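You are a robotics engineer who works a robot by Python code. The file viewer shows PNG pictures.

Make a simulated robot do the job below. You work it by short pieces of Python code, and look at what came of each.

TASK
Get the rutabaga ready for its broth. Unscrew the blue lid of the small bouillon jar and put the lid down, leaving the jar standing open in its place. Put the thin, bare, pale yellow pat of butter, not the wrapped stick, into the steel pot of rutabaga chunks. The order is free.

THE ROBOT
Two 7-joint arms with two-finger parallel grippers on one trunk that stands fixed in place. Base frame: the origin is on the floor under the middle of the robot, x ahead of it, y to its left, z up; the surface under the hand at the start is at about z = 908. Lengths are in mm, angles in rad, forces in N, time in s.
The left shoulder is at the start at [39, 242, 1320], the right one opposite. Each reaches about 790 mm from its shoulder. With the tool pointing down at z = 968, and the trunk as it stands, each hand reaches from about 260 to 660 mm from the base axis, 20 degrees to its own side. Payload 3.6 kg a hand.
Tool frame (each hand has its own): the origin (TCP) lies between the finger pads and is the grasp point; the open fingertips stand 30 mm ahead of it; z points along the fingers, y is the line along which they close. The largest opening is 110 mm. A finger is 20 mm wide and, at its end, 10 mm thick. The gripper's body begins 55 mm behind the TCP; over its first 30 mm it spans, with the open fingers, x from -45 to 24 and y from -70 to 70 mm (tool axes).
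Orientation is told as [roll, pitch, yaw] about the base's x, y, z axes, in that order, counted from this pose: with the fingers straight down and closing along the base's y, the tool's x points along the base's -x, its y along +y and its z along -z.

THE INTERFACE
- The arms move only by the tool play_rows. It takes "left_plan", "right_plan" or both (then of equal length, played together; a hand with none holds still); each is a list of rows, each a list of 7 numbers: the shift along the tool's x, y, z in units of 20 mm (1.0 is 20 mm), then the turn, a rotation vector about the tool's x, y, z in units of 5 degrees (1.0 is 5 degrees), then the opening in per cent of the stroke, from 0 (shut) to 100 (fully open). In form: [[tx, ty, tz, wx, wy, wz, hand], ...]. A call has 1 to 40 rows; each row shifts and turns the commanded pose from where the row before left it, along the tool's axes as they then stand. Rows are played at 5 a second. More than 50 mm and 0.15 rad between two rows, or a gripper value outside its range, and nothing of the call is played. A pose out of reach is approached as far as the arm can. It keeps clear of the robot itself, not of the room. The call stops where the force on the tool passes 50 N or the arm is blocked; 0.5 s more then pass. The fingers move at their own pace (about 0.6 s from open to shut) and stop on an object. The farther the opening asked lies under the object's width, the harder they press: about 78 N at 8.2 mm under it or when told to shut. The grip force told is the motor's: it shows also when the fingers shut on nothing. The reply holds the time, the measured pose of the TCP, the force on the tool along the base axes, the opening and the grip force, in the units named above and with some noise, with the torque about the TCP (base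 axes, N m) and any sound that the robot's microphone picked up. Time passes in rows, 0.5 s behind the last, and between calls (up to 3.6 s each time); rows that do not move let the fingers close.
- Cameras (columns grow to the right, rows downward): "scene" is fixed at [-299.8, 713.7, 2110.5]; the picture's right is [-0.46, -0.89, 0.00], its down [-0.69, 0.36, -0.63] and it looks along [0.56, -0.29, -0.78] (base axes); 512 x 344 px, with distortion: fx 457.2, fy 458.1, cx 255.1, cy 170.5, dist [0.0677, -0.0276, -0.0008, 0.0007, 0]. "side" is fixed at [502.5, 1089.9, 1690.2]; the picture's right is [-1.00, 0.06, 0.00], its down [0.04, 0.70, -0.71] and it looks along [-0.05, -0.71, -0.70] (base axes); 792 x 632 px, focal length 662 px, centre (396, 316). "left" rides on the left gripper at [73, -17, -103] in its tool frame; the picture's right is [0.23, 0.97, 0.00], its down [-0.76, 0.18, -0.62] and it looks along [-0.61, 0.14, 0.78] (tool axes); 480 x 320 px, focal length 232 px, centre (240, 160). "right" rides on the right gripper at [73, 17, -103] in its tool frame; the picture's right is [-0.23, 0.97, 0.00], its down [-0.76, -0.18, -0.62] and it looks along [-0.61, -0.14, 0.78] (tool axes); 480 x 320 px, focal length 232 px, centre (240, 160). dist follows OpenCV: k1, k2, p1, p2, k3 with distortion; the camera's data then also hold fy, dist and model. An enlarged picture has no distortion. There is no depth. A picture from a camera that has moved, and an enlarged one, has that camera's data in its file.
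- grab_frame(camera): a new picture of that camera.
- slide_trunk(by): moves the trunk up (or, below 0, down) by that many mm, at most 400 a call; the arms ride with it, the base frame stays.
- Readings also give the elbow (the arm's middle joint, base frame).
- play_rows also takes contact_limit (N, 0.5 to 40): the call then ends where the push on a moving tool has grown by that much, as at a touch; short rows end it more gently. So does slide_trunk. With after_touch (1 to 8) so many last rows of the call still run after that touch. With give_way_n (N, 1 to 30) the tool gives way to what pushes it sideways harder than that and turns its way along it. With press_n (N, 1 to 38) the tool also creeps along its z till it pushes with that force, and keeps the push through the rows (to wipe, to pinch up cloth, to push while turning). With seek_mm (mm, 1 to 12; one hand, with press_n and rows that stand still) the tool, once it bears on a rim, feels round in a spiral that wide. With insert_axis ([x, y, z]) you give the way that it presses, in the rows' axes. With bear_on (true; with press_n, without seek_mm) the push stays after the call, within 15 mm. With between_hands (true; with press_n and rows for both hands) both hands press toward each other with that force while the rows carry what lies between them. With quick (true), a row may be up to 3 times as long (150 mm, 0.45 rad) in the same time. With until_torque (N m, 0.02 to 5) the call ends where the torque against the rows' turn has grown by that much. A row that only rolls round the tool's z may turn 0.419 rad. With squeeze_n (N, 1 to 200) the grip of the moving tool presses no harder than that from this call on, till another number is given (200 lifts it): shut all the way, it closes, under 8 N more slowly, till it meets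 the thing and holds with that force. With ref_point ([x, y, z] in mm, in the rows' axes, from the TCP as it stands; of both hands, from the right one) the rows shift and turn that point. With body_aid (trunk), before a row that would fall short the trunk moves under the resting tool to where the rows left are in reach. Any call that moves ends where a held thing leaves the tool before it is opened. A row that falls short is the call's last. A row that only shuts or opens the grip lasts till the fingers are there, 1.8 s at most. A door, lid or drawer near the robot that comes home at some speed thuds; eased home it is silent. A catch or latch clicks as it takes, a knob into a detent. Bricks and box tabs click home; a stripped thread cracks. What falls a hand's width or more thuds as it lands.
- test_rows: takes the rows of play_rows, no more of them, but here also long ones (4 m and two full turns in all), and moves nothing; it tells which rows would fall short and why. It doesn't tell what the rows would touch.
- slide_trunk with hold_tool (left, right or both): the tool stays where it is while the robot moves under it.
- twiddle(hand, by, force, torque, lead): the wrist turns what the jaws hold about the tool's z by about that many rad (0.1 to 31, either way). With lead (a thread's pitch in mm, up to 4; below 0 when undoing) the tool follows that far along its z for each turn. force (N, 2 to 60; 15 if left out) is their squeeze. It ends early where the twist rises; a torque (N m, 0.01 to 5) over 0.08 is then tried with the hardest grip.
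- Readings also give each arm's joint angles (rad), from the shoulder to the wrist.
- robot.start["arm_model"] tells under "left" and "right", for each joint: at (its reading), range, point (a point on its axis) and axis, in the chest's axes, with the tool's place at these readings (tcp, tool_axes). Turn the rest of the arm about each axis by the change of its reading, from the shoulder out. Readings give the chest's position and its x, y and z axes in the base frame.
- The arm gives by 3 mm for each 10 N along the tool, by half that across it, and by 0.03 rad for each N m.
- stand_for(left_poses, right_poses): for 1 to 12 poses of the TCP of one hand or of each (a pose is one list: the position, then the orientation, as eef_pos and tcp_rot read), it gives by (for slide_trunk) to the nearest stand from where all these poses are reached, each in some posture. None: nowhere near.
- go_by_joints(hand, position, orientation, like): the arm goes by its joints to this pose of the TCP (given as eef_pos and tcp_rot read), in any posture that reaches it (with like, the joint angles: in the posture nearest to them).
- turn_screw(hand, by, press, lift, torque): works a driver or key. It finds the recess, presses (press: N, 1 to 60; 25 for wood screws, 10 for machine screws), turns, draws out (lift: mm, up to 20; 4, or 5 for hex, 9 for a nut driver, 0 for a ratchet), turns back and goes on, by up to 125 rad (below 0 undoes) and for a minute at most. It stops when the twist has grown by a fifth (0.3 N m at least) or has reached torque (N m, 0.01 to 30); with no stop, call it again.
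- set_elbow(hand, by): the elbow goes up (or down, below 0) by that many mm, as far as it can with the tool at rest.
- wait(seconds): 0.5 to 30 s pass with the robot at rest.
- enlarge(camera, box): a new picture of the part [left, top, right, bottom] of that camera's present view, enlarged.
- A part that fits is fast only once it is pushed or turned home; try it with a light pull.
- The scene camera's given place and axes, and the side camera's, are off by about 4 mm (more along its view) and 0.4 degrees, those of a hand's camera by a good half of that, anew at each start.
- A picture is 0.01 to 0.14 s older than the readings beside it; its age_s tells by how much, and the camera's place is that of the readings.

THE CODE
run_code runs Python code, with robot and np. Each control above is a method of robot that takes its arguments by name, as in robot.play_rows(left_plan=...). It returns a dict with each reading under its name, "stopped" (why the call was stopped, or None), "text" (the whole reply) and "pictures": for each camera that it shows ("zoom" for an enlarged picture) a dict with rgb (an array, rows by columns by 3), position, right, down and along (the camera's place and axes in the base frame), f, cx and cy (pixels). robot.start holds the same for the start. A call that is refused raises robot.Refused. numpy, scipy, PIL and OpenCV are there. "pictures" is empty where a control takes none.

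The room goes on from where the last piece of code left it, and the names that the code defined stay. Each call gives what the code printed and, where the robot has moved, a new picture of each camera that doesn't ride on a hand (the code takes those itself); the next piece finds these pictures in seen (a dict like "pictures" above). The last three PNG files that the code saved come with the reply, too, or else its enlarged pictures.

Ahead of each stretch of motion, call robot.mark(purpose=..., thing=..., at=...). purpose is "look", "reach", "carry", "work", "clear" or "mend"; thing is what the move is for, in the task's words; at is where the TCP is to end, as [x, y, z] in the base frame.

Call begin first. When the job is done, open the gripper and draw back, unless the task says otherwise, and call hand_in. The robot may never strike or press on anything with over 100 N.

Request:
begin()

```text
The code runs in /workdir/runs/start0.
t: 0.0
left_eef_pos: [397.5, 409.0, 1336.6]
left_tcp_rot: [0.0, 0.0, 0.001]
left_ft_force: [-0.3, 0.3, -0.2]
left_ft_torque: [-0.01, 0.0, 0.01]
left_width: 110.3
left_grasp_force: 0.0
left_joint angles: [2.503, 1.148, -2.037, 1.676, 2.861, -2.405, 1.417]
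left_elbow: [147.0, 516.6, 1426.4]
right_eef_pos: [410.4, 13.1, 1302.8]
right_tcp_rot: [-0.001, 0.004, 0.0]
right_ft_force: [0.0, -0.2, 0.2]
right_ft_torque: [0.02, 0.01, 0.0]
right_width: 109.9
right_grasp_force: 0.0
right_joint angles: [2.119, 0.148, -1.648, 1.482, -1.731, 1.972, -2.464]
right_elbow: [315.7, -256.5, 1467.9]
trunk travel left (down, up): [-434.0, 329.0]
chest position: [19.9, 0.4, 1321.6]
chest axes: [[0.9985, 0.0, -0.0546], [0.0, 1.0, -0.0002], [0.0546, 0.0002, 0.9985]]
at 0 s; pictures: scene, side
```

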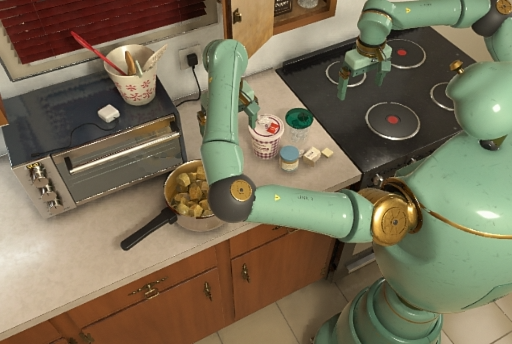

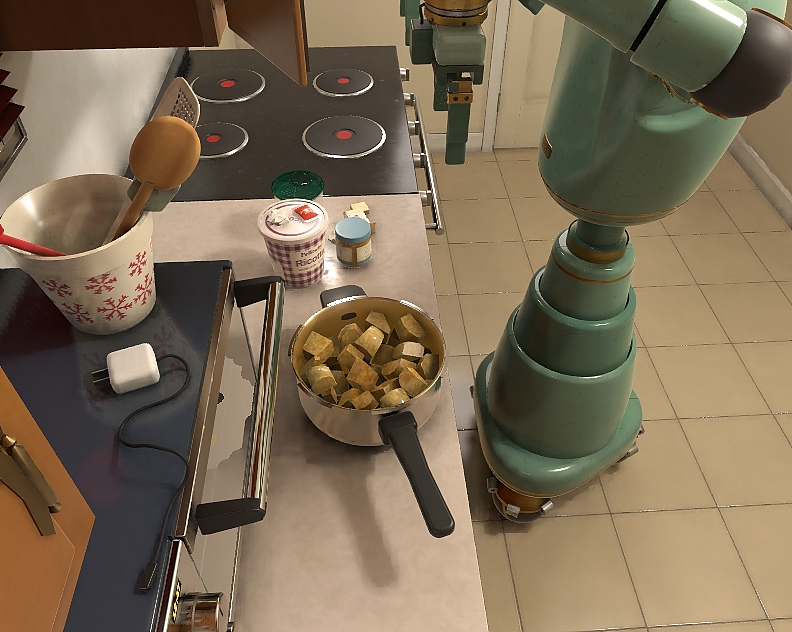

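```python
from PIL import Image
import json
def sv(p,name,scale=1):
    im=Image.fromarray(np.asarray(p['rgb']).astype(np.uint8))
    if scale!=1: im=im.resize((int(im.width*scale),int(im.height*scale)),Image.LANCZOS)
    im.save(name)
def cam(p): return {k:v for k,v in p.items() if k!='rgb'}
print(robot.start.keys())
for k,v in robot.start['pictures'].items(): print(k,cam(v))
print(robot.start['arm_model'])
z1=robot.enlarge(camera='scene',box=[240,95,360,185])['pictures']['zoom']; sv(z1,'z1.png'); print(cam(z1),z1['rgb'].shape)
z2=robot.enlarge(camera='side',box=[250,160,410,300])['pictures']['zoom']; sv(z2,'z2.png'); print(cam(z2),z2['rgb'].shape)
```

```text
dict_keys(['stopped', 'text', 't', 'left_eef_pos', 'left_tcp_rot', 'left_ft_force', 'left_ft_torque', 'left_width', 'left_grasp_force', 'left_joint angles', 'left_elbow', 'right_eef_pos', 'right_tcp_rot', 'right_ft_force', 'right_ft_torque', 'right_width', 'right_grasp_force', 'right_joint angles', 'right_elbow', 'trunk travel left (down, up)', 'chest position', 'chest axes', 'pictures', 'arm_model'])
scene {'position': array([-299.8,  713.7, 2110.5]), 'right': array([-0.4579, -0.889 ,  0.    ]), 'down': array([-0.6909,  0.3558, -0.6293]), 'along': array([ 0.5595, -0.2881, -0.7771]), 'f': 457.2, 'cx': 255.1, 'cy': 170.5, 'fy': 458.1, 'dist': array([ 0.0677, -0.0276, -0.0008,  0.0007,  0.    ]), 'model': 'radial', 'age_s': 0.093}
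right {'position': array([ 337.6,   30.3, 1404.4]), 'right': array([ 2.263e-01,  9.740e-01, -5.000e-04]), 'down': array([ 0.7626, -0.1768,  0.6224]), 'along': array([ 0.6061, -0.1413, -0.7828]), 'f': 232.5, 'cx': 240.0, 'cy': 160.0, 'age_s': 0.112}
left {'position': array([ 324.4,  390.4, 1438.8]), 'right': array([-0.2272,  0.9738, -0.0011]), 'down': array([0.7613, 0.1783, 0.6234]), 'along': array([ 0.6073,  0.1408, -0.7819]), 'f': 232.5, 'cx': 240.0, 'cy': 160.0, 'age_s': 0.109}
side {'position': array([ 502.5, 1089.9, 1690.2]), 'right': array([-0.998 ,  0.0632,  0.    ]), 'down': array([ 0.0442,  0.698 , -0.7147]), 'along': array([-0.0452, -0.7133, -0.6994]), 'f': 661.6, 'cx': 396.0, 'cy': 316.0, 'age_s': 0.095}
{'left': {'at': [2.50367, 1.14895, -2.03697, 1.67552, 2.8599, -2.40524, 1.41791], 'range': [[-1.15192, 2.96706], [-0.40143, 2.56563], [-2.56563, 2.56563], [0.03491, 2.51327], [-2.86234, 2.86234], [-2.86234, 2.86234], [-3.00197, 3.00197]], 'point': [[19.4, 173.4, 0.3], [19.4, 241.4, 0.3], [42.2, 326.8, 31.1], [120.1, 515.4, 114.3], [205.0, 498.4, 157.3], [364.8, 408.5, 226.1], [367.9, 408.5, 171.1]], 'axis': [[0.0, -1.0, -0.0002], [-0.8036, -0.0001, 0.5952], [-0.2437, -0.9123, -0.3292], [0.4738, 0.1842, -0.8611], [-0.8162, 0.4591, -0.3509], [-0.8819, -0.1327, 0.4523], [-0.0551, 0.0, 0.9985]], 'slides': [False, False, False, False, False, False, False], 'tcp': [375.3, 408.5, 36.4], 'tool_axes': [[-0.9985, -0.001, -0.0551], [-0.001, 1.0, 0.0], [0.0551, 0.0, -0.9985]]}, 'right': {'at': [2.11953, 0.14765, -1.64829, 1.48109, -1.73067, 1.97292, -2.46458], 'range': [[-1.15192, 2.96706], [-0.40143, 2.56563], [-2.56563, 2.56563], [0.03491, 2.51327], [-2.86234, 2.86234], [-2.86234, 2.86234], [-3.00197, 3.00197]], 'point': [[19.4, -173.9, 0.2], [19.4, -242.0, 0.2], [98.4,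 -255.8, 48.5], [287.5, -259.2, 161.6], [333.7, -176.7, 181.8], [380.8, 13.0, 193.0], [383.8, 13.1, 138.1]], 'axis': [[0.0, -1.0, -0.0002], [0.522, 0.0002, -0.8529], [0.8436, -0.1473, 0.5163], [-0.5107, 0.0764, 0.8563], [0.2405, 0.969, 0.057], [-0.5149, 0.675, -0.5284], [0.0541, 0.0006, -0.9985]], 'slides': [False, False, False, False, False, False, False], 'tcp': [391.1, 13.2, 3.3], 'tool_axes': [[-0.9985, -0.0004, -0.0541], [-0.0004, 1.0, 0.0006], [0.0541, 0.0006, -0.9985]]}}
{'position': array([-299.8,  713.7, 2110.5]), 'right': array([-0.4579, -0.889 ,  0.    ]), 'down': array([-0.6909,  0.3558, -0.6293]), 'along': array([ 0.5595, -0.2881, -0.7771]), 'f': 1762.4, 'cx': 83.6, 'cy': 289.6, 'age_s': 0.093} (346, 512, 3)
{'position': array([ 502.5, 1089.9, 1690.2]), 'right': array([-0.998 ,  0.0632,  0.    ]), 'down': array([ 0.0442,  0.698 , -0.7147]), 'along': array([-0.0452, -0.7133, -0.6994]), 'f': 2986.9, 'cx': 693.9, 'cy': 704.2, 'age_s': 0.095} (632, 792, 3)
at 0 s; pictures: z1.png, z2.png
```

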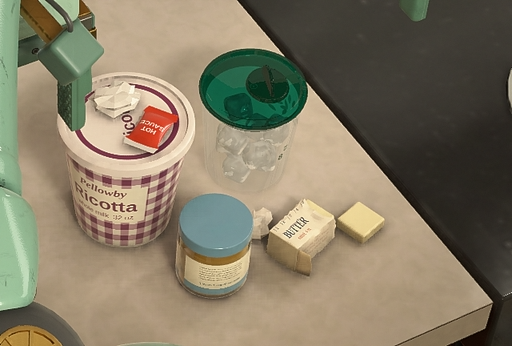

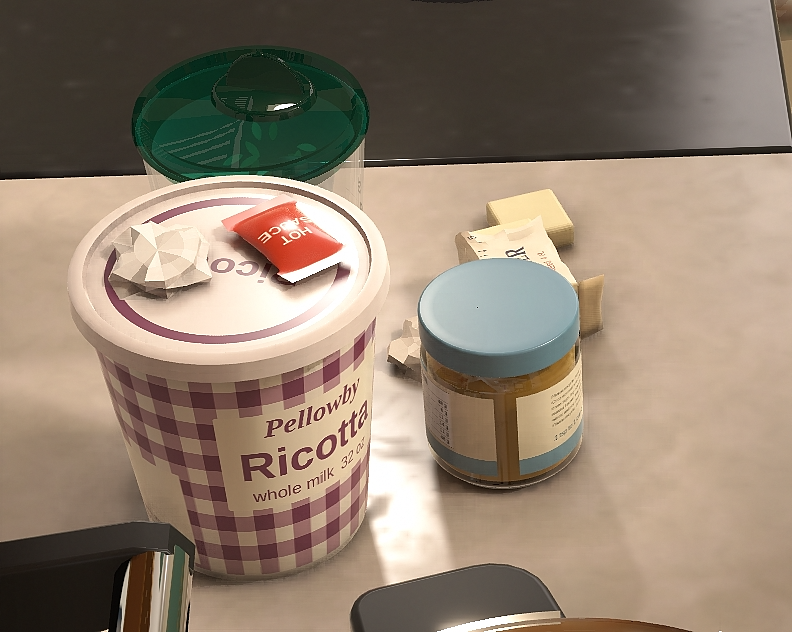

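```python
L0=robot.grab_frame(camera='left')['pictures']['left']; R0=robot.grab_frame(camera='right')['pictures']['right']
sv(L0,'l.png',2); sv(R0,'r.png',2)
S0=robot.start['pictures']['scene']; D0=robot.start['pictures']['side']
sv(S0,'s.png',2.5)
print(cam(L0),cam(R0))
```

```text
{'position': array([ 324.4,  390.4, 1438.8]), 'right': array([-0.2272,  0.9738, -0.0011]), 'down': array([0.7613, 0.1783, 0.6234]), 'along': array([ 0.6073,  0.1408, -0.7819]), 'f': 232.5, 'cx': 240.0, 'cy': 160.0, 'age_s': 0.109} {'position': array([ 337.6,   30.3, 1404.4]), 'right': array([ 2.263e-01,  9.740e-01, -5.000e-04]), 'down': array([ 0.7626, -0.1768,  0.6224]), 'along': array([ 0.6061, -0.1413, -0.7828]), 'f': 232.5, 'cx': 240.0, 'cy': 160.0, 'age_s': 0.112}
at 0 s; pictures: l.png, r.png, s.png
```

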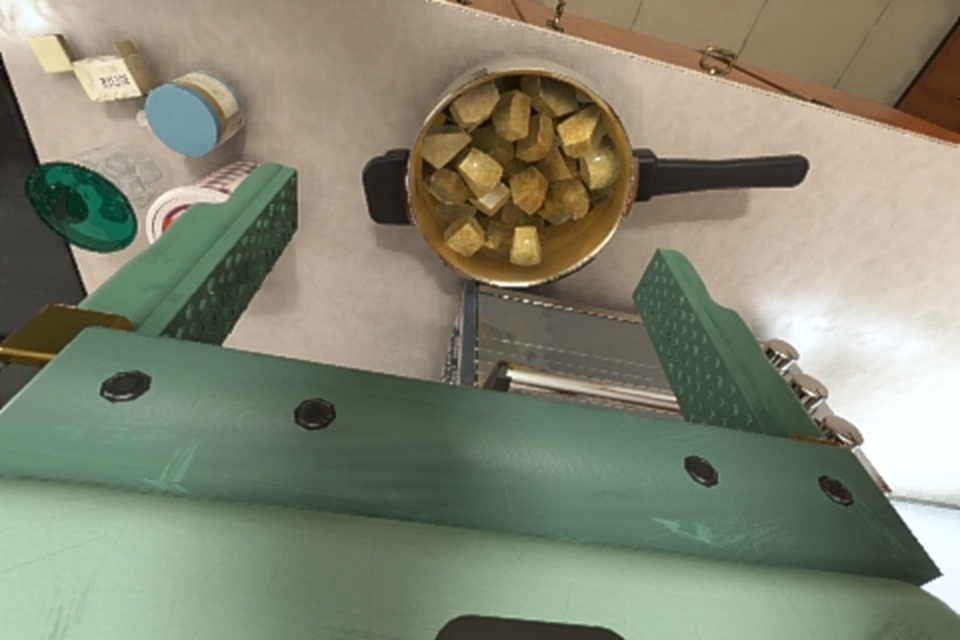

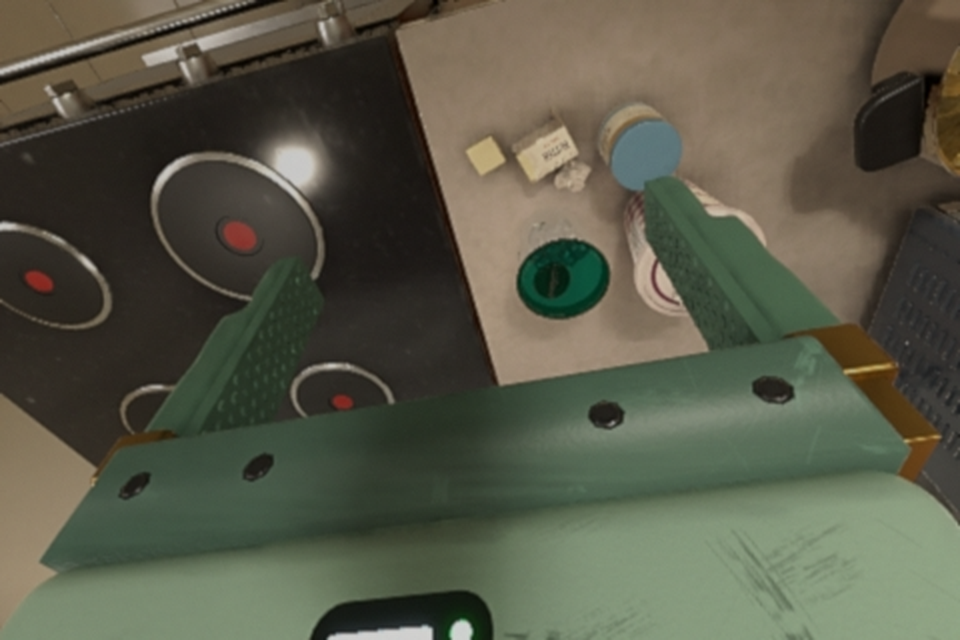

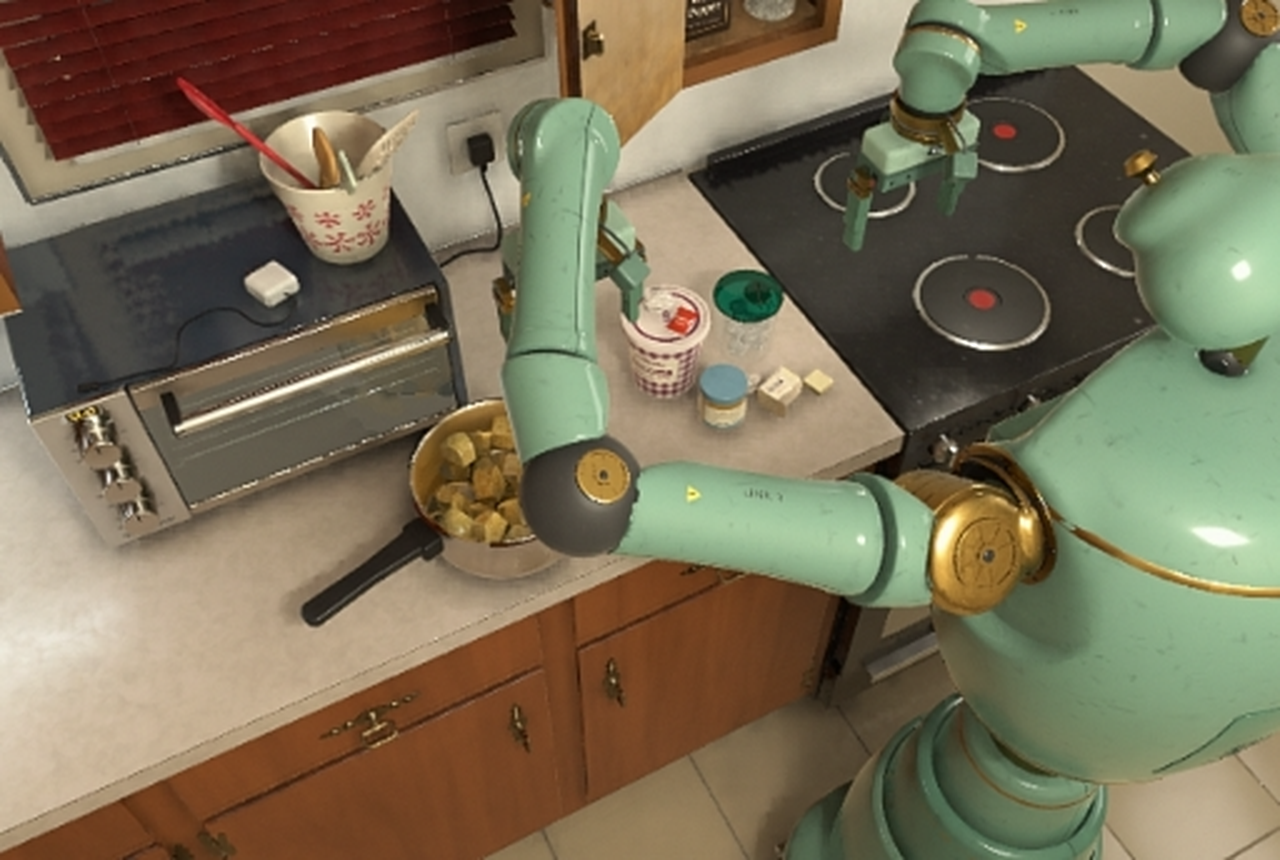

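```python
def zoom(c,box): return robot.enlarge(camera=c,box=box)['pictures']['zoom']
zr=zoom('right',[220,35,355,125]); sv(zr,'zr.png',2)
zl=zoom('left',[5,5,140,95]); sv(zl,'zl.png',2)
zs=zoom('scene',[265,130,345,184]); sv(zs,'zs.png',2)
for z in (zr,zl,zs): print(cam(z),z['rgb'].shape)
```

```text
{'position': array([ 337.6,   30.3, 1404.4]), 'right': array([ 2.263e-01,  9.740e-01, -5.000e-04]), 'down': array([ 0.7626, -0.1768,  0.6224]), 'along': array([ 0.6061, -0.1413, -0.7828]), 'f': 826.7, 'cx': 71.1, 'cy': 444.4, 'age_s': 0.112} (320, 480, 3)
{'position': array([ 324.4,  390.4, 1438.8]), 'right': array([-0.2272,  0.9738, -0.0011]), 'down': array([0.7613, 0.1783, 0.6234]), 'along': array([ 0.6073,  0.1408, -0.7819]), 'f': 826.7, 'cx': 835.6, 'cy': 551.1, 'age_s': 0.109} (320, 480, 3)
{'position': array([-299.8,  713.7, 2110.5]), 'right': array([-0.4579, -0.889 ,  0.    ]), 'down': array([-0.6909,  0.3558, -0.6293]), 'along': array([ 0.5595, -0.2881, -0.7771]), 'f': 2933.4, 'cx': -63.3, 'cy': 259.1, 'age_s': 0.093} (346, 512, 3)
at 0 s; pictures: zr.png, zl.png, zs.png
```

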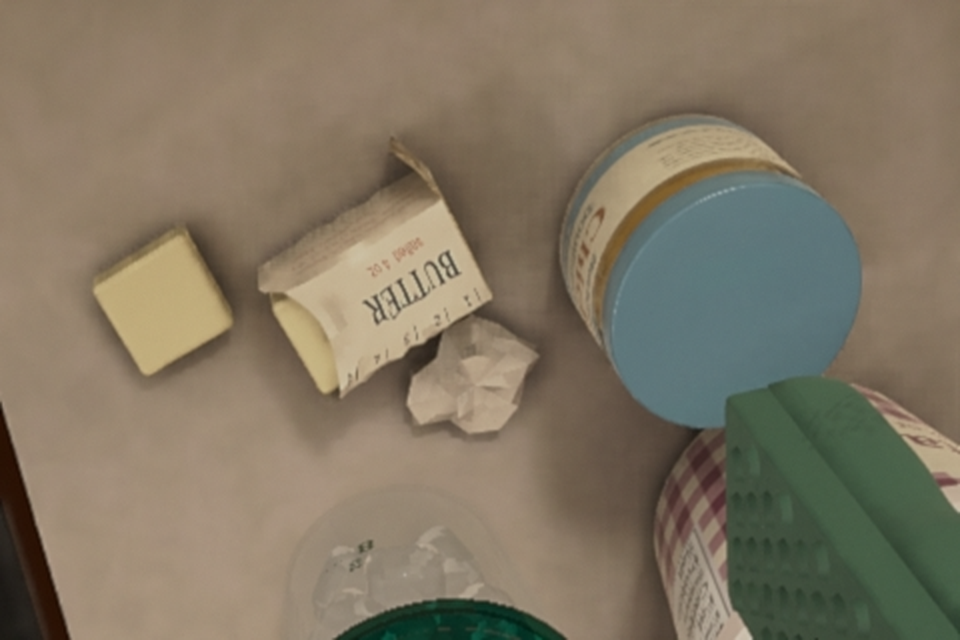

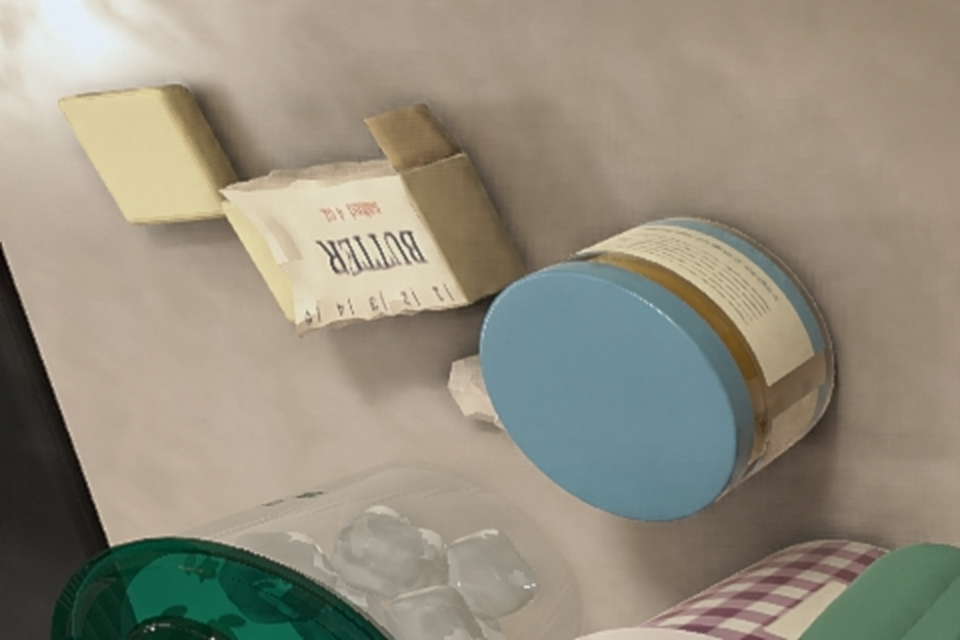

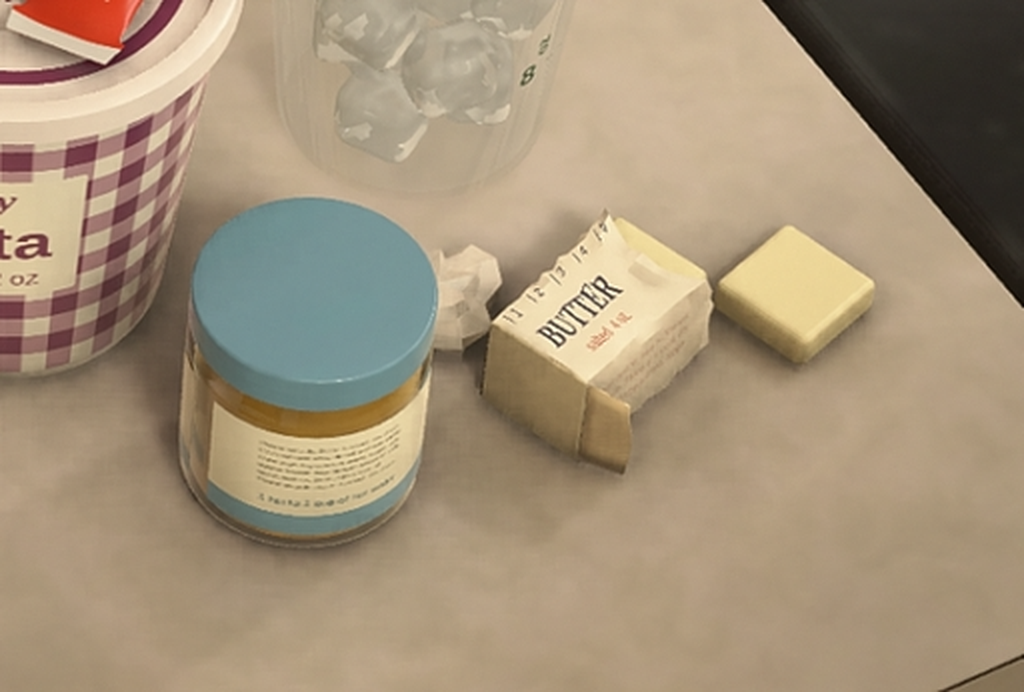

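```python
def ray(p,u,v,s=1):
    u=u/s; v=v/s
    if 'dist' in p and p.get('dist') is not None:
        import cv2
        K=np.array([[p['f'],0,p['cx']],[0,p.get('fy',p['f']),p['cy']],[0,0,1]])
        x,y=cv2.undistortPoints(np.array([[[u,v]]],float),K,np.array(p['dist']))[0,0]
    else:
        x=(u-p['cx'])/p['f']; y=(v-p['cy'])/p['f']
    d=np.array(p['along'])+x*np.array(p['right'])+y*np.array(p['down'])
    return np.array(p['position'],float),d/np.linalg.norm(d)
def onz(p,u,v,z,s=1):
    o,d=ray(p,u,v,s); return o+d*(z-o[2])/d[2]
def tri(rs):
    A=np.zeros((3,3));b=np.zeros(3)
    for o,d in rs:
        M=np.eye(3)-np.outer(d,d);A+=M;b+=M@o
    x=np.linalg.solve(A,b)
    return x.round(1),[round(float(np.linalg.norm(np.cross(x-o,d))),1) for o,d in rs]
def proj(p,X,s=1):
    X=np.atleast_2d(X)-np.array(p['position'])
    z=X@np.array(p['along']); x=X@np.array(p['right'])/z; y=X@np.array(p['down'])/z
    if p.get('dist') is not None:
        k1,k2,p1,p2,k3=p['dist']; r2=x*x+y*y; k=1+k1*r2+k2*r2*r2
        x,y=x*k+2*p1*x*y+p2*(r2+2*x*x), y*k+p1*(r2+2*y*y)+2*p2*x*y
    return np.stack([(x*p['f']+p['cx'])*s,(y*p.get('fy',p['f'])+p['cy'])*s],1)
np.set_printoptions(suppress=True,precision=2,linewidth=150)
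print('lid',tri([ray(zr,737,307,2),ray(zl,608,397,2),ray(zs,314,290,2),ray(z2,498,304)]))
print('lid hands',tri([ray(zr,737,307,2),ray(zl,608,397,2)]))
print('pat',tri([ray(zr,163,305,2),ray(zl,146,157,2),ray(zs,796,281,2),ray(z2,529,213)]))
print('pat hands',tri([ray(zr,163,305,2),ray(zl,146,157,2)]))
for z in (908,918):
    print(z,[onz(zr,u,v,z,2) for u,v in [(94,290),(183,232),(233,321),(146,376)]])
    print(z,[onz(zs,u,v,z,2) for u,v in [(788,225),(874,283),(803,337),(717,280)]])
print('stick',[onz(zr,u,v,940,2) for u,v in [(270,296),(441,198),(492,298),(325,392),(392,138)]])
print('lid rim',[onz(zr,u,v,978,2) for u,v in [(612,320),(862,285),(750,187),(700,428)]])
print('ricotta',tri([ray(z1,126,112),ray(z2,229,270)]))
print('cup',tri([ray(z1,253,88),ray(z2,251,115),ray(R0,563,278,2)]))
print('pot',tri([ray(L0,521,177,2),ray(D0,369,353)]))
print('counter edge',[onz(D0,u,v,908) for u,v in [(418,194),(440,320),(488,630),(160,202)]],[onz(L0,u,v,908,2) for u,v in [(430,0),(958,143)]],[onz(R0,u,v,908,2) for u,v in [(397,33),(497,383)]])
```

```text
lid (array([517.3, 150.3, 985.2]), [7.2, 7.8, 14.6, 4.9])
lid hands (array([513.2, 144.8, 981.2]), [1.3, 1.3])
pat (array([503.2,   6. , 928. ]), [8.5, 7.5, 14.2, 4.1])
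pat hands (array([500. ,  -1.8, 920.3]), [1.5, 1.5])
908 [array([496.79, -21.73, 908.  ]), array([486.39,   7.63, 908.  ]), array([515.25,  16.8 , 908.  ]), array([525.87, -12.55, 908.  ])]
908 [array([543.06,  -3.09, 908.  ]), array([514.43, -12.38, 908.  ]), array([506.91,  15.45, 908.  ]), array([534.95,  25.08, 908.  ])]
918 [array([493.58, -20.68, 918.  ]), array([483.39,   8.09, 918.  ]), array([511.67,  17.08, 918.  ]), array([522.07, -11.68, 918.  ])]
918 [array([536.05,   2.87, 918.  ]), array([507.66,  -6.34, 918.  ]), array([500.2 ,  21.25, 918.  ]), array([528.01,  30.81, 918.  ])]
stick [array([499.25,  29.09, 940.  ]), array([483.82,  78.65, 940.  ]), array([513.83,  89.4 , 940.  ]), array([530.08,  39.64, 940.  ]), array([465.74,  67.84, 940.  ])]
lid rim [array([512.11, 114.24, 978.  ]), array([517.45, 176.87, 978.  ]), array([486.47, 149.12, 978.  ]), array([547.1 , 135.77, 978.  ])]
ricotta (array([ 615.1,  202.8, 1051.5]), [1.9, 1.9])
cup (array([ 616.1,   60.1, 1015. ]), [12.7, 5.8, 11.1])
pot (array([ 492.2,  465.1, 1002. ]), [9.3, 9.3])
counter edge [array([383.25, -67.55, 908.  ]), array([378.78, 306.42, 908.  ]), array([379.74, 808.81, 908.  ]), array([914.04, -72.19, 908.  ])] [array([371.67, 352.43, 908.  ]), array([368.08, 949.1 , 908.  ])] [array([378.03, -57.35, 908.  ]), array([847.65, -61.84, 908.  ])]
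at 0 s; pictures: none, as the robot has not moved
```

```python
g1=zoom('side',[350,0,570,176]); sv(g1,'g1.png',1.3)
g2=zoom('scene',[300,0,460,108]); sv(g2,'g2.png',2)
zp=zoom('side',[270,270,470,460]); sv(zp,'zp.png',1.3)
for z in (g1,g2,zp): print(cam(z),z['rgb'].shape)
T=np.array(robot.start['right_eef_pos'])
pts=[T+np.array(d) for d in [(10,55,-30),(-10,55,-30),(10,65,-30),(-10,65,-30),(10,-55,-30),(-10,-55,-30),(-73,17,103),(0,0,190)]]
print(proj(g1,pts,1.3)); print(proj(g2,pts,2))
```

```text
{'position': array([ 502.5, 1089.9, 1690.2]), 'right': array([-1.  ,  0.06,  0.  ]), 'down': array([ 0.04,  0.7 , -0.71]), 'along': array([-0.05, -0.71, -0.7 ]), 'f': 2375.9, 'cx': 166.2, 'cy': 1134.7, 'age_s': 0.095} (632, 792, 3)
{'position': array([-299.8,  713.7, 2110.5]), 'right': array([-0.46, -0.89,  0.  ]), 'down': array([-0.69,  0.36, -0.63]), 'along': array([ 0.56, -0.29, -0.78]), 'f': 1477.2, 'cx': -142.1, 'cy': 544.1, 'age_s': 0.093} (346, 512, 3)
{'position': array([ 502.5, 1089.9, 1690.2]), 'right': array([-1.  ,  0.06,  0.  ]), 'down': array([ 0.04,  0.7 , -0.71]), 'along': array([-0.05, -0.71, -0.7 ]), 'f': 2200.8, 'cx': 482.5, 'cy': 153.0, 'age_s': 0.095} (632, 792, 3)
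[[ 268.39  213.31]
 [ 328.47  211.76]
 [ 270.68  225.66]
 [ 331.17  224.08]
 [ 245.2    88.06]
 [ 301.03   86.73]
 [ 529.93 -270.19]
 [ 297.02 -610.21]]
[[297.56 611.36]
 [324.88 640.24]
 [277.69 618.74]
 [304.89 647.76]
 [510.26 532.31]
 [538.78 559.76]
 [563.54 444.24]
 [530.58 126.69]]
at 0 s; pictures: g1.png, g2.png, zp.png
```

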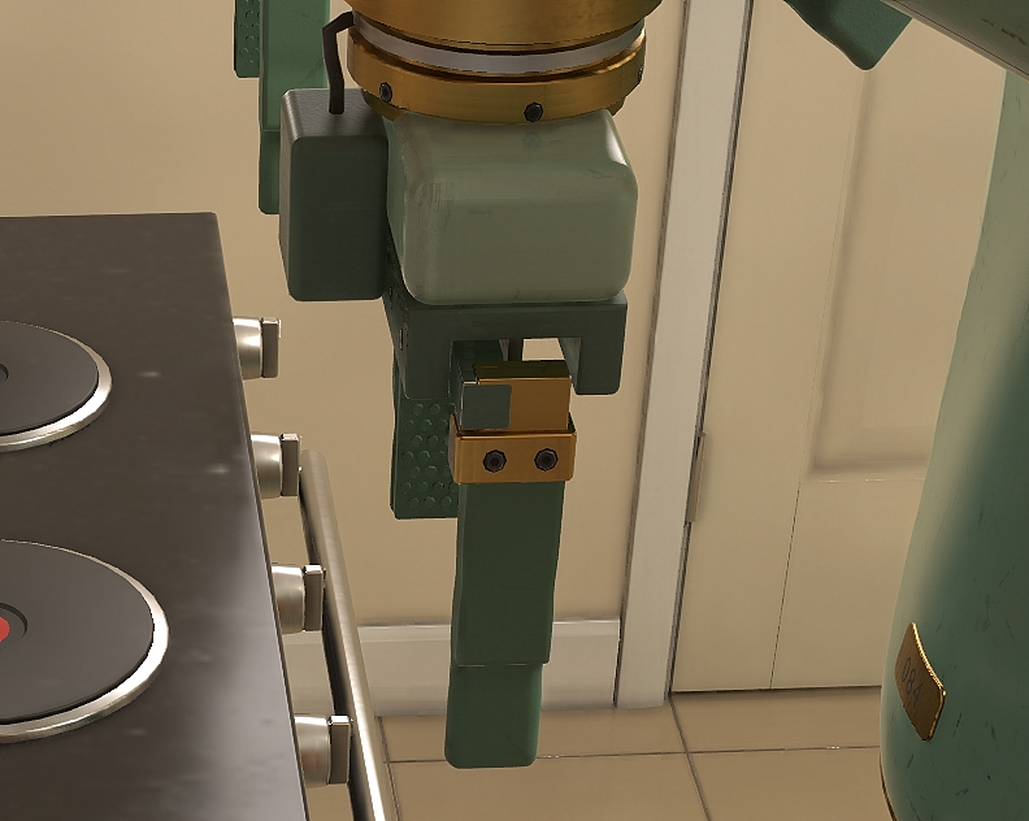

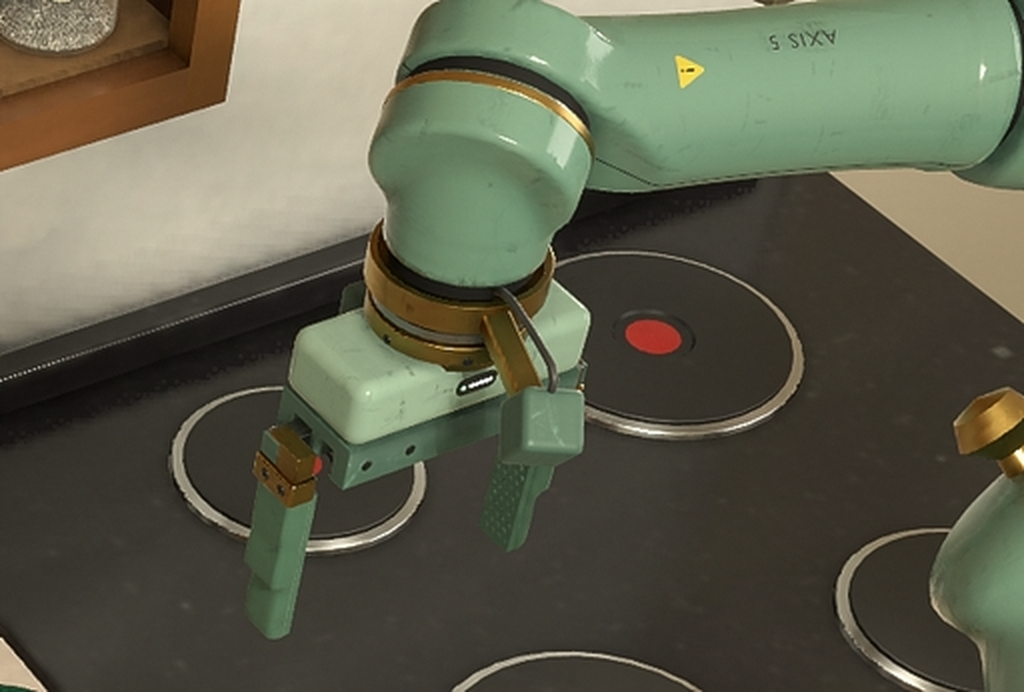

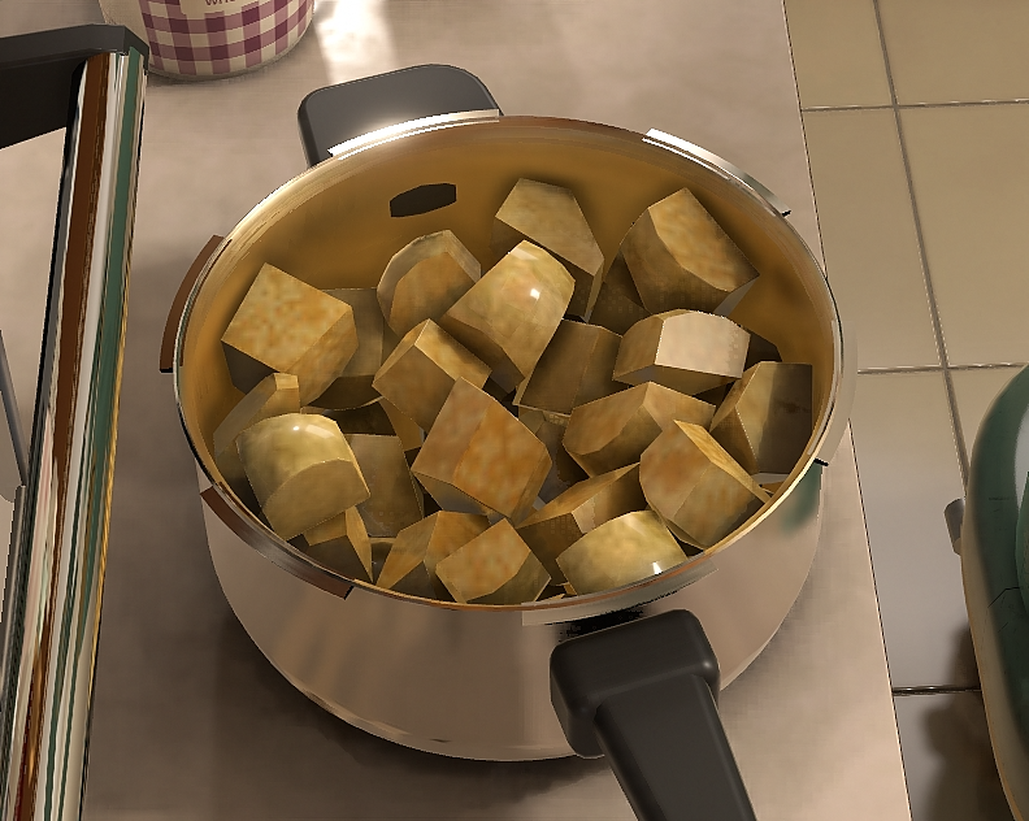

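```python
zlp=zoom('left',[170,20,365,150]); sv(zlp,'zlp.png',2)
zr2=zoom('right',[245,75,395,175]); sv(zr2,'zr2.png',2)
zl2=zoom('left',[0,65,165,175]); sv(zl2,'zl2.png',2)
```

```text
at 0 s; pictures: zlp.png, zr2.png, zl2.png
```

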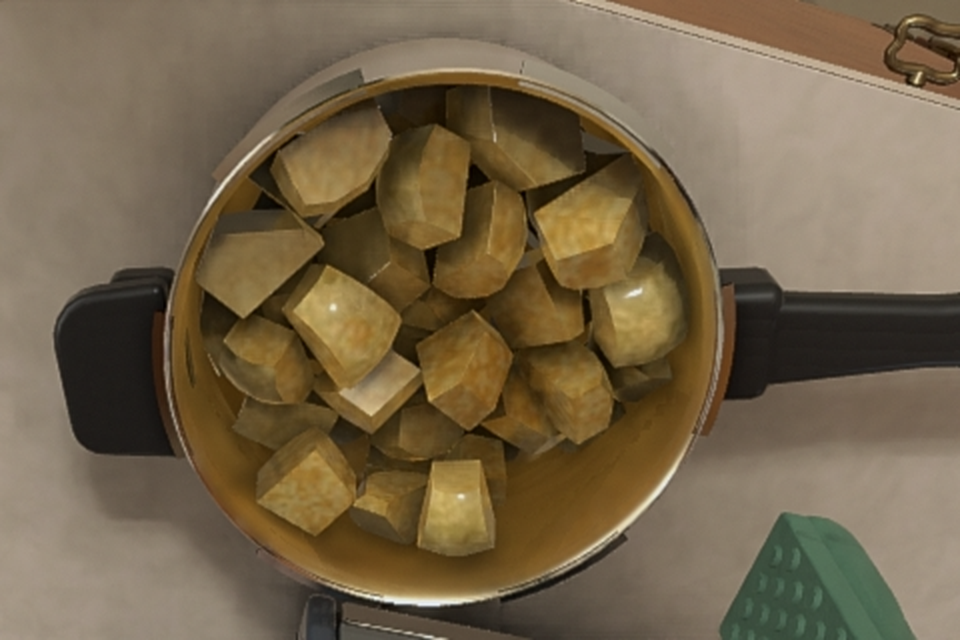

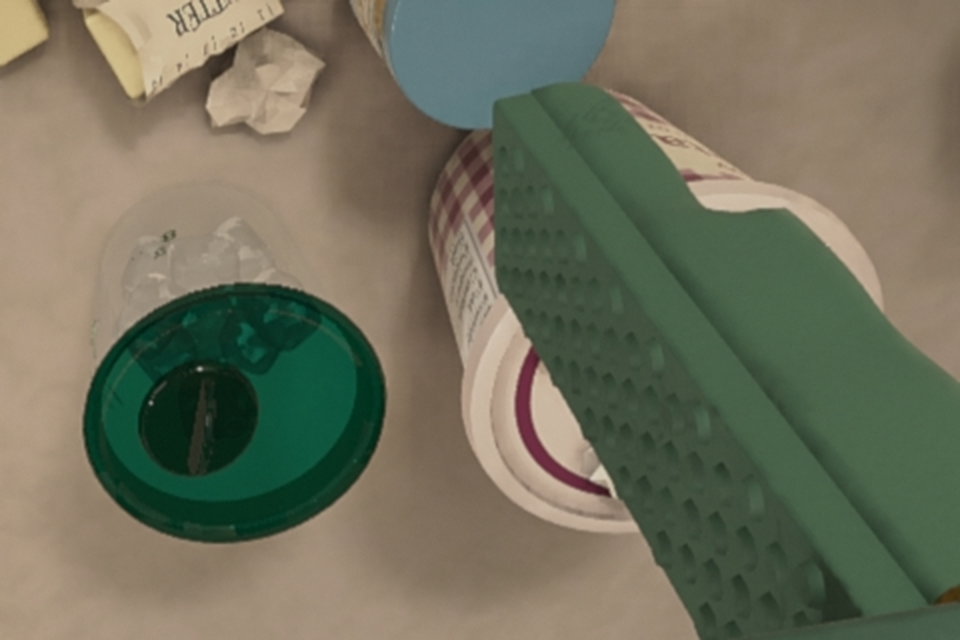

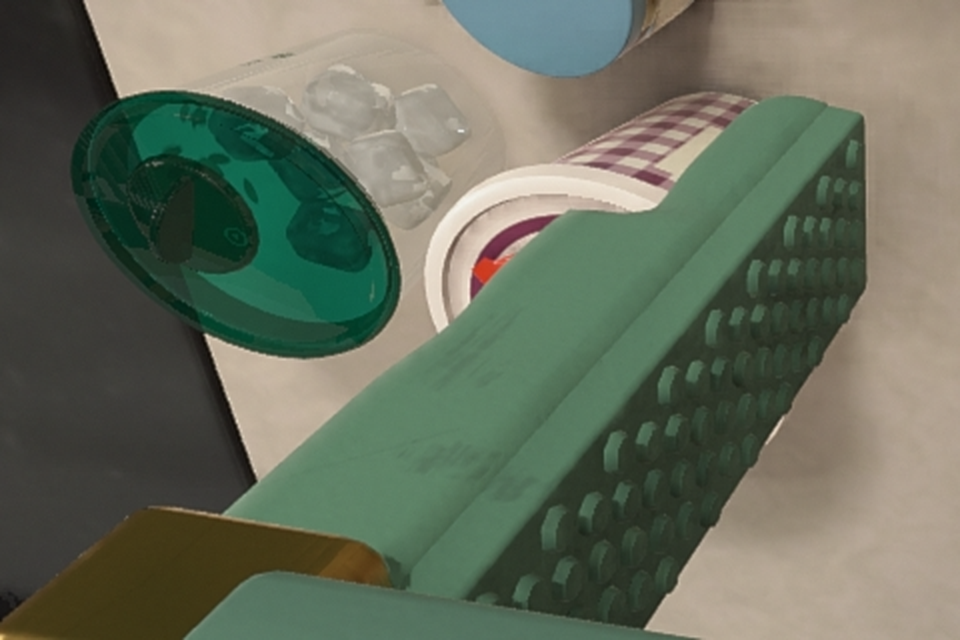

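```python
import cv2
from scipy.optimize import least_squares
from scipy.spatial.transform import Rotation as Ro
from PIL import ImageDraw
R_DOWN=np.diag([-1.,1,-1])
def rot(rpy): return Ro.from_euler('xyz',rpy).as_matrix()@R_DOWN
def rpy(R): return Ro.from_matrix(R@R_DOWN.T).as_euler('xyz')
def corr(p,e):
    q=dict(p); A=np.stack([p['right'],p['down'],p['along']],1)
    q['position']=np.array(p['position'])+A@e[:3]
    B=A@Ro.from_rotvec(np.radians(e[3:6])).as_matrix()
    q['right'],q['down'],q['along']=B.T
    return q
TL=np.array(robot.start['left_eef_pos']);RL=rot(robot.start['left_tcp_rot'])
TR=np.array(robot.start['right_eef_pos']);RR=rot(robot.start['right_tcp_rot'])
tips=np.array([(10,55,30),(-10,55,30),(10,-55,30),(-10,-55,30),(10,65,30),(-10,65,30),(10,-65,30)])
print('zr2',proj(zr2,TR+tips@RR.T,2)); print('zl2',proj(zl2,TL+tips@RL.T,2)); print('zlp',proj(zlp,TL+tips@RL.T,2)); print('g1',proj(g1,TL+tips@RL.T,1.3))
print('R0',proj(R0,TR+tips@RR.T,2)); print('L0',proj(L0,TL+tips@RL.T,2))
def lidmask(p):
    a=p['rgb'].astype(float); m=((a[...,2]-a[...,0])>8)&((a[...,2]-a[...,1])>-8)
    m=cv2.morphologyEx(m.astype(np.uint8),cv2.MORPH_OPEN,np.ones((3,3)))
    cs,_=cv2.findContours(m,cv2.RETR_EXTERNAL,cv2.CHAIN_APPROX_NONE)
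    return max(cs,key=cv2.contourArea)[:,0,:].astype(float)+0.5
ims=[]
for p in (zr,zl,zs,z2):
    c=lidmask(p); a=p['rgb'].copy()
    for u,v in c: a[int(v),int(u)]=(255,0,0)
    u,v=c.mean(0).astype(int); ims.append(np.array(Image.fromarray(a).crop((u-110,v-110,u+110,v+110)).resize((440,440))))
Image.fromarray(np.vstack([np.hstack(ims[:2]),np.hstack(ims[2:])])).save('m.png')
```

```text
zr2 [[ 527.73   96.61]
 [ 527.15  286.45]
 [-584.34  334.51]
 [-501.89  488.64]
 [ 641.52   72.26]
 [ 631.47  265.96]
 [-674.26  353.75]]
zl2 [[1907.95  363.28]
 [1832.81  502.81]
 [ 904.59  148.47]
 [ 903.61  320.01]
 [1989.16  380.67]
 [1908.7   517.74]
 [ 802.02  126.52]]
zlp [[ 777.42  528.85]
 [ 713.84  646.9 ]
 [ -71.52  347.1 ]
 [ -72.35  492.24]
 [ 846.13  543.56]
 [ 778.05  659.53]
 [-158.3   328.52]]
g1 [[538.96 755.18]
 [453.64 758.12]
 [479.92 528.92]
 [402.92 531.31]
 [544.98 778.22]
 [458.81 781.22]
 [475.12 510.54]]
R0 [[654.92 180.19]
 [654.74 239.52]
 [307.39 254.53]
 [333.16 302.7 ]
 [690.48 172.58]
 [687.34 233.11]
 [279.29 260.55]]
L0 [[655.84 254.86]
 [630.01 302.82]
 [310.95 181.02]
 [310.61 239.98]
 [683.75 260.83]
 [656.09 307.95]
 [275.69 173.47]]
at 0 s; pictures: m.png
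```

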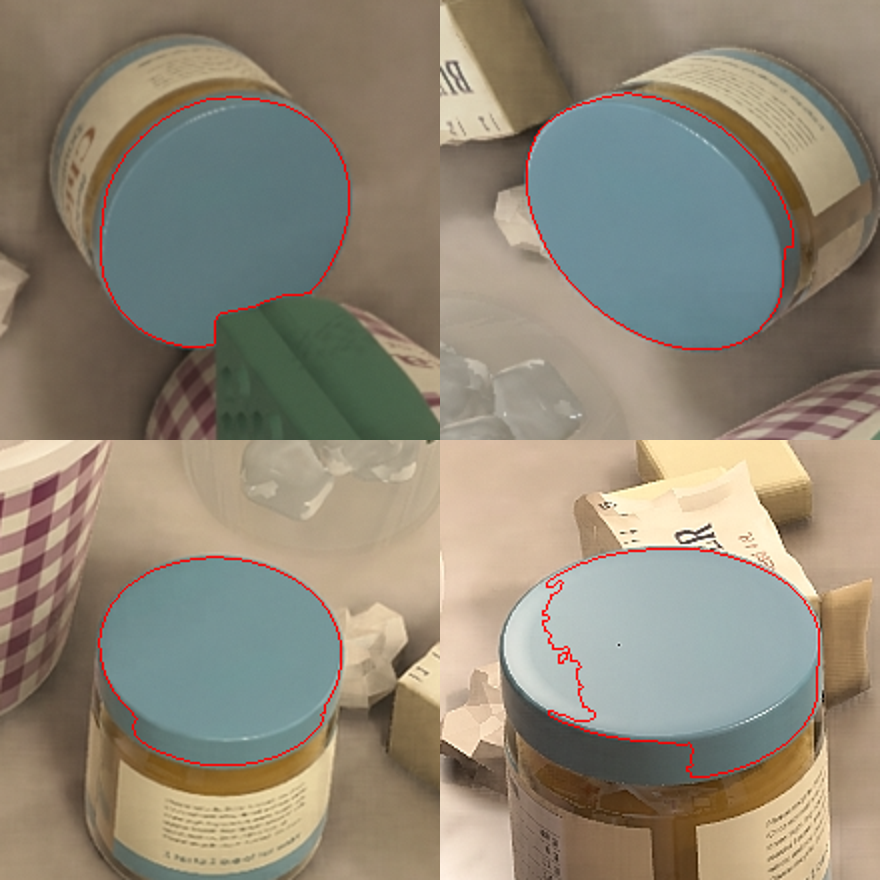

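```python
CAMN=['left','right','scene','side']
V=dict(zr=(zr,2,'right'),zr2=(zr2,2,'right'),R0=(R0,2,'right'),zl=(zl,2,'left'),zl2=(zl2,2,'left'),zlp=(zlp,2,'left'),L0=(L0,2,'left'),
       zs=(zs,2,'scene'),z1=(z1,1,'scene'),g2=(g2,2,'scene'),z2=(z2,1,'side'),g1=(g1,1.3,'side'),zp=(zp,1.3,'side'))
FT=[('zr2',TR,RR,(1,1,0),(495,100)),('zr2',TR,RR,(-1,1,0),(497,285)),('R0',TR,RR,(1,-1,0),(303,258)),('R0',TR,RR,(-1,-1,0),(325,299)),
    ('zl2',TL,RL,(1,-1,0),(864,113)),('zl2',TL,RL,(-1,-1,0),(866,285)),('zlp',TL,RL,(1,1,0),(783,514)),('L0',TL,RL,(-1,1,0),(633,295)),
    ('g1',TL,RL,(1,1,1),(537,766)),('g1',TL,RL,(-1,1,1),(446,768)),('g1',TL,RL,(-1,-1,0),(392,519)),
    ('g2',TR,RR,(1,1,1),(272,640)),('g2',TR,RR,(1,1,0),(291,633)),('g2',TR,RR,(-1,-1,0),(481,524)),('g2',TR,RR,(1,-1,0),(507,551))]
PT={'pat1':[('zr',93,290),('zl',57,100),('zs',876,283),('z2',549,187)],
    'pat2':[('zr',184,232),('zl',161,86),('zs',803,338),('z2',574,226)],
    'pat3':[('zr',234,321),('zl',231,217),('zs',715,280)],
    'pat4':[('zr',145,377),('zl',130,224),('zs',788,223),('z2',486,201)],
    'st1':[('zr',492,298),('zl',469,304),('zs',493,321)],
    'st2':[('zr',441,198),('zl',399,173),('zs',587,385)],
    'st3':[('zr',342,398),('zl',301,336),('zs',608,208)],
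    'flapb':[('zr',391,137),('zl',424,102),('zs',626,474),('z2',601,329)],
    'ch1':[('zlp',474,311),('zp',461,378)],'ch2':[('zlp',316,536),('zp',222,341)],'ch3':[('zlp',328,264),('zp',574,283)],'ch4':[('zlp',534,214),('zp',675,420)],'ch5':[('zlp',282,309),('zp',524,240)],
    'ch6':[('zlp',257,497),('zp',268,264)],'ch7':[('zlp',495,181),('zp',714,405)],'ch8':[('zlp',424,249),('zp',614,378)],'ch9':[('zlp',421,374),('zp',490,370)]}
CI={'lid':[('zr',[(612,320),(862,285),(750,187),(700,428),(648,233),(640,401),(833,208)]),('zl',[(480,350),(660,521),(650,308),(738,440),(520,450),(560,270)]),('zs',[(191,288),(438,295),(312,197),(318,383)]),('z2',[(418,305),(579,303),(498,258),(500,351)])],
    'jarb':[('zr',[(560,240),(690,113),(600,153)]),('zl',[(835,355),(690,216),(790,265)]),('zs',[(300,549),(220,522),(385,520)]),('z2',[(508,490),(450,474),(565,470)])],
    'tub':[('zr2',[(462,400),(620,533),(520,503),(760,183),(880,290)]),('zl2',[(424,280),(450,205),(550,172)]),('z1',[(57,112),(195,116),(127,73),(128,165)]),('z2',[(67,275),(390,262),(235,176),(230,365)])],
    'cup':[('zr2',[(83,425),(386,395),(240,284),(220,543),(120,340),(340,492)]),('zl2',[(71,165),(401,275),(155,91),(310,358),(300,143),(160,305)]),('z1',[(199,86),(308,92),(252,48),(255,127)]),('z2',[(132,118),(370,110),(252,45)])],
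    'pot':[('zlp',[(164,340),(724,330),(450,68),(440,608),(640,140),(245,535),(640,535)]),('zp',[(174,370),(845,360),(510,114),(500,608)])]}
c0={'lid':[514,145,981,31],'jarb':[514,145,910,31],'tub':[612,198,1045,58],'cup':[612,55,1030,45],'pot':[492,465,1005,100]}
def setup():
    x=[np.zeros(24),[10,56,30,65]]
    for k in PT: x.append(tri([ray(V[n][0],u,v,V[n][1]) for n,u,v in PT[k]])[0])
    for k in CI: x.append(c0[k])
    return np.concatenate(x).astype(float)
def unpack(x):
    E={c:x[6*i:6*i+6] for i,c in enumerate(CAMN)}; f=x[24:28]; i=28; P={};C={}
    for k in PT: P[k]=x[i:i+3]; i+=3
    for k in CI: C[k]=x[i:i+4]; i+=4
    return E,f,P,C
def res(x):
    E,f,P,C=unpack(x); r=[]
    for c in CAMN:
        s=0.6 if c in('left','right') else 1
        r+=list(E[c][:3]/(np.array([3,3,5])*s))+list(E[c][3:]/(0.35*s))
    r+=list((f-np.array([10,55.5,30,65]))/0.6)
    W={n:corr(v[0],E[v[2]]) for n,v in V.items()}
    def pr(n,X,u,v,sig):
        o,d=ray(W[n],u,v,V[n][1]); return list(np.cross(X-o,d)/sig)
    for n,T,R,(sx,sy,out),(u,v) in FT:
        r+=pr(n,T+R@np.array([sx*f[0],sy*(f[3] if out else f[1]),f[2]]),u,v,0.5 if V[n][2] in('left','right') else 1.2)
    for k in PT:
        for n,u,v in PT[k]: r+=pr(n,P[k],u,v,0.8)
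    for k in CI:
        for n,l in CI[k]:
            for u,v in l:
                q=onz(W[n],u,v,C[k][2],V[n][1]); r.append((np.linalg.norm(q[:2]-C[k][:2])-C[k][3])/(0.6 if k=='lid' else 1.3))
    r.append((P['flapb'][2]-908.5)/2.)
    return np.array(r)
sol=least_squares(res,setup(),loss='soft_l1')
E,ff,P,C=unpack(sol.x)
print(np.sqrt(np.mean(sol.fun**2)),np.abs(sol.fun).max()); print(E,ff)
for k in P: print(k,P[k],tri([ray(corr(V[n][0],E[V[n][2]]),u,v,V[n][1]) for n,u,v in PT[k]])[1])
for k in C: print(k,C[k])
```

```text
2.8346168826611815 45.23442897665287
{'left': array([ 1.74,  1.94,  5.07, -0.01, -0.1 , -0.07]), 'right': array([ 2.16,  0.24, -2.95, -0.08,  0.16,  0.03]), 'scene': array([ 0.61, -0.5 ,  1.94, -0.18,  0.59,  0.04]), 'side': array([ 1.22,  0.67, -3.16, -0.26,  0.14, -0.2 ])} [ 9.52 55.69 30.23 65.03]
pat1 [493.14 -17.35 920.4 ] [0.3, 0.4, 0.3, 0.4]
pat2 [483.27  12.1  921.21] [0.2, 0.8, 1.3, 0.8]
pat3 [512.23  21.33 921.81] [0.9, 0.4, 0.5]
pat4 [521.68  -8.09 920.72] [0.5, 0.3, 0.2, 0.2]
st1 [513.93  93.14 941.71] [0.1, 0.2, 0.3]
st2 [483.78  82.4  941.79] [0.1, 0.2, 0.2]
st3 [531.85  47.5  944.97] [0.4, 0.7, 1.0]
flapb [473.86  73.3  910.29] [0.5, 0.4, 0.5, 0.4]
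ch1 [ 512.15  476.33 1003.38] [18.7, 18.7]
ch2 [593.31 440.33 987.73] [0.3, 0.3]
ch3 [474.49 419.09 985.94] [0.1, 0.1]
ch4 [443.81 489.13 993.02] [4.1, 4.1]
ch5 [491.63 405.15 994.2 ] [0.9, 0.9]
ch6 [577.93 410.35 992.3 ] [0.3, 0.3]
ch7 [431.29 473.54 982.22] [0.2, 0.2]
ch8 [463.05 455.06 976.92] [0.1, 0.1]
ch9 [504.85 464.91 994.97] [0.8, 0.8]
lid [516.16 148.75 981.78  31.39]
jarb [515.89 148.58 913.12  30.66]
tub [ 614.21  183.71 1029.56   59.14]
cup [ 612.98   56.33 1013.33   48.5 ]
pot [ 497.83  470.65 1014.85  107.05]
at 0 s; pictures: none, as the robot has not moved
```

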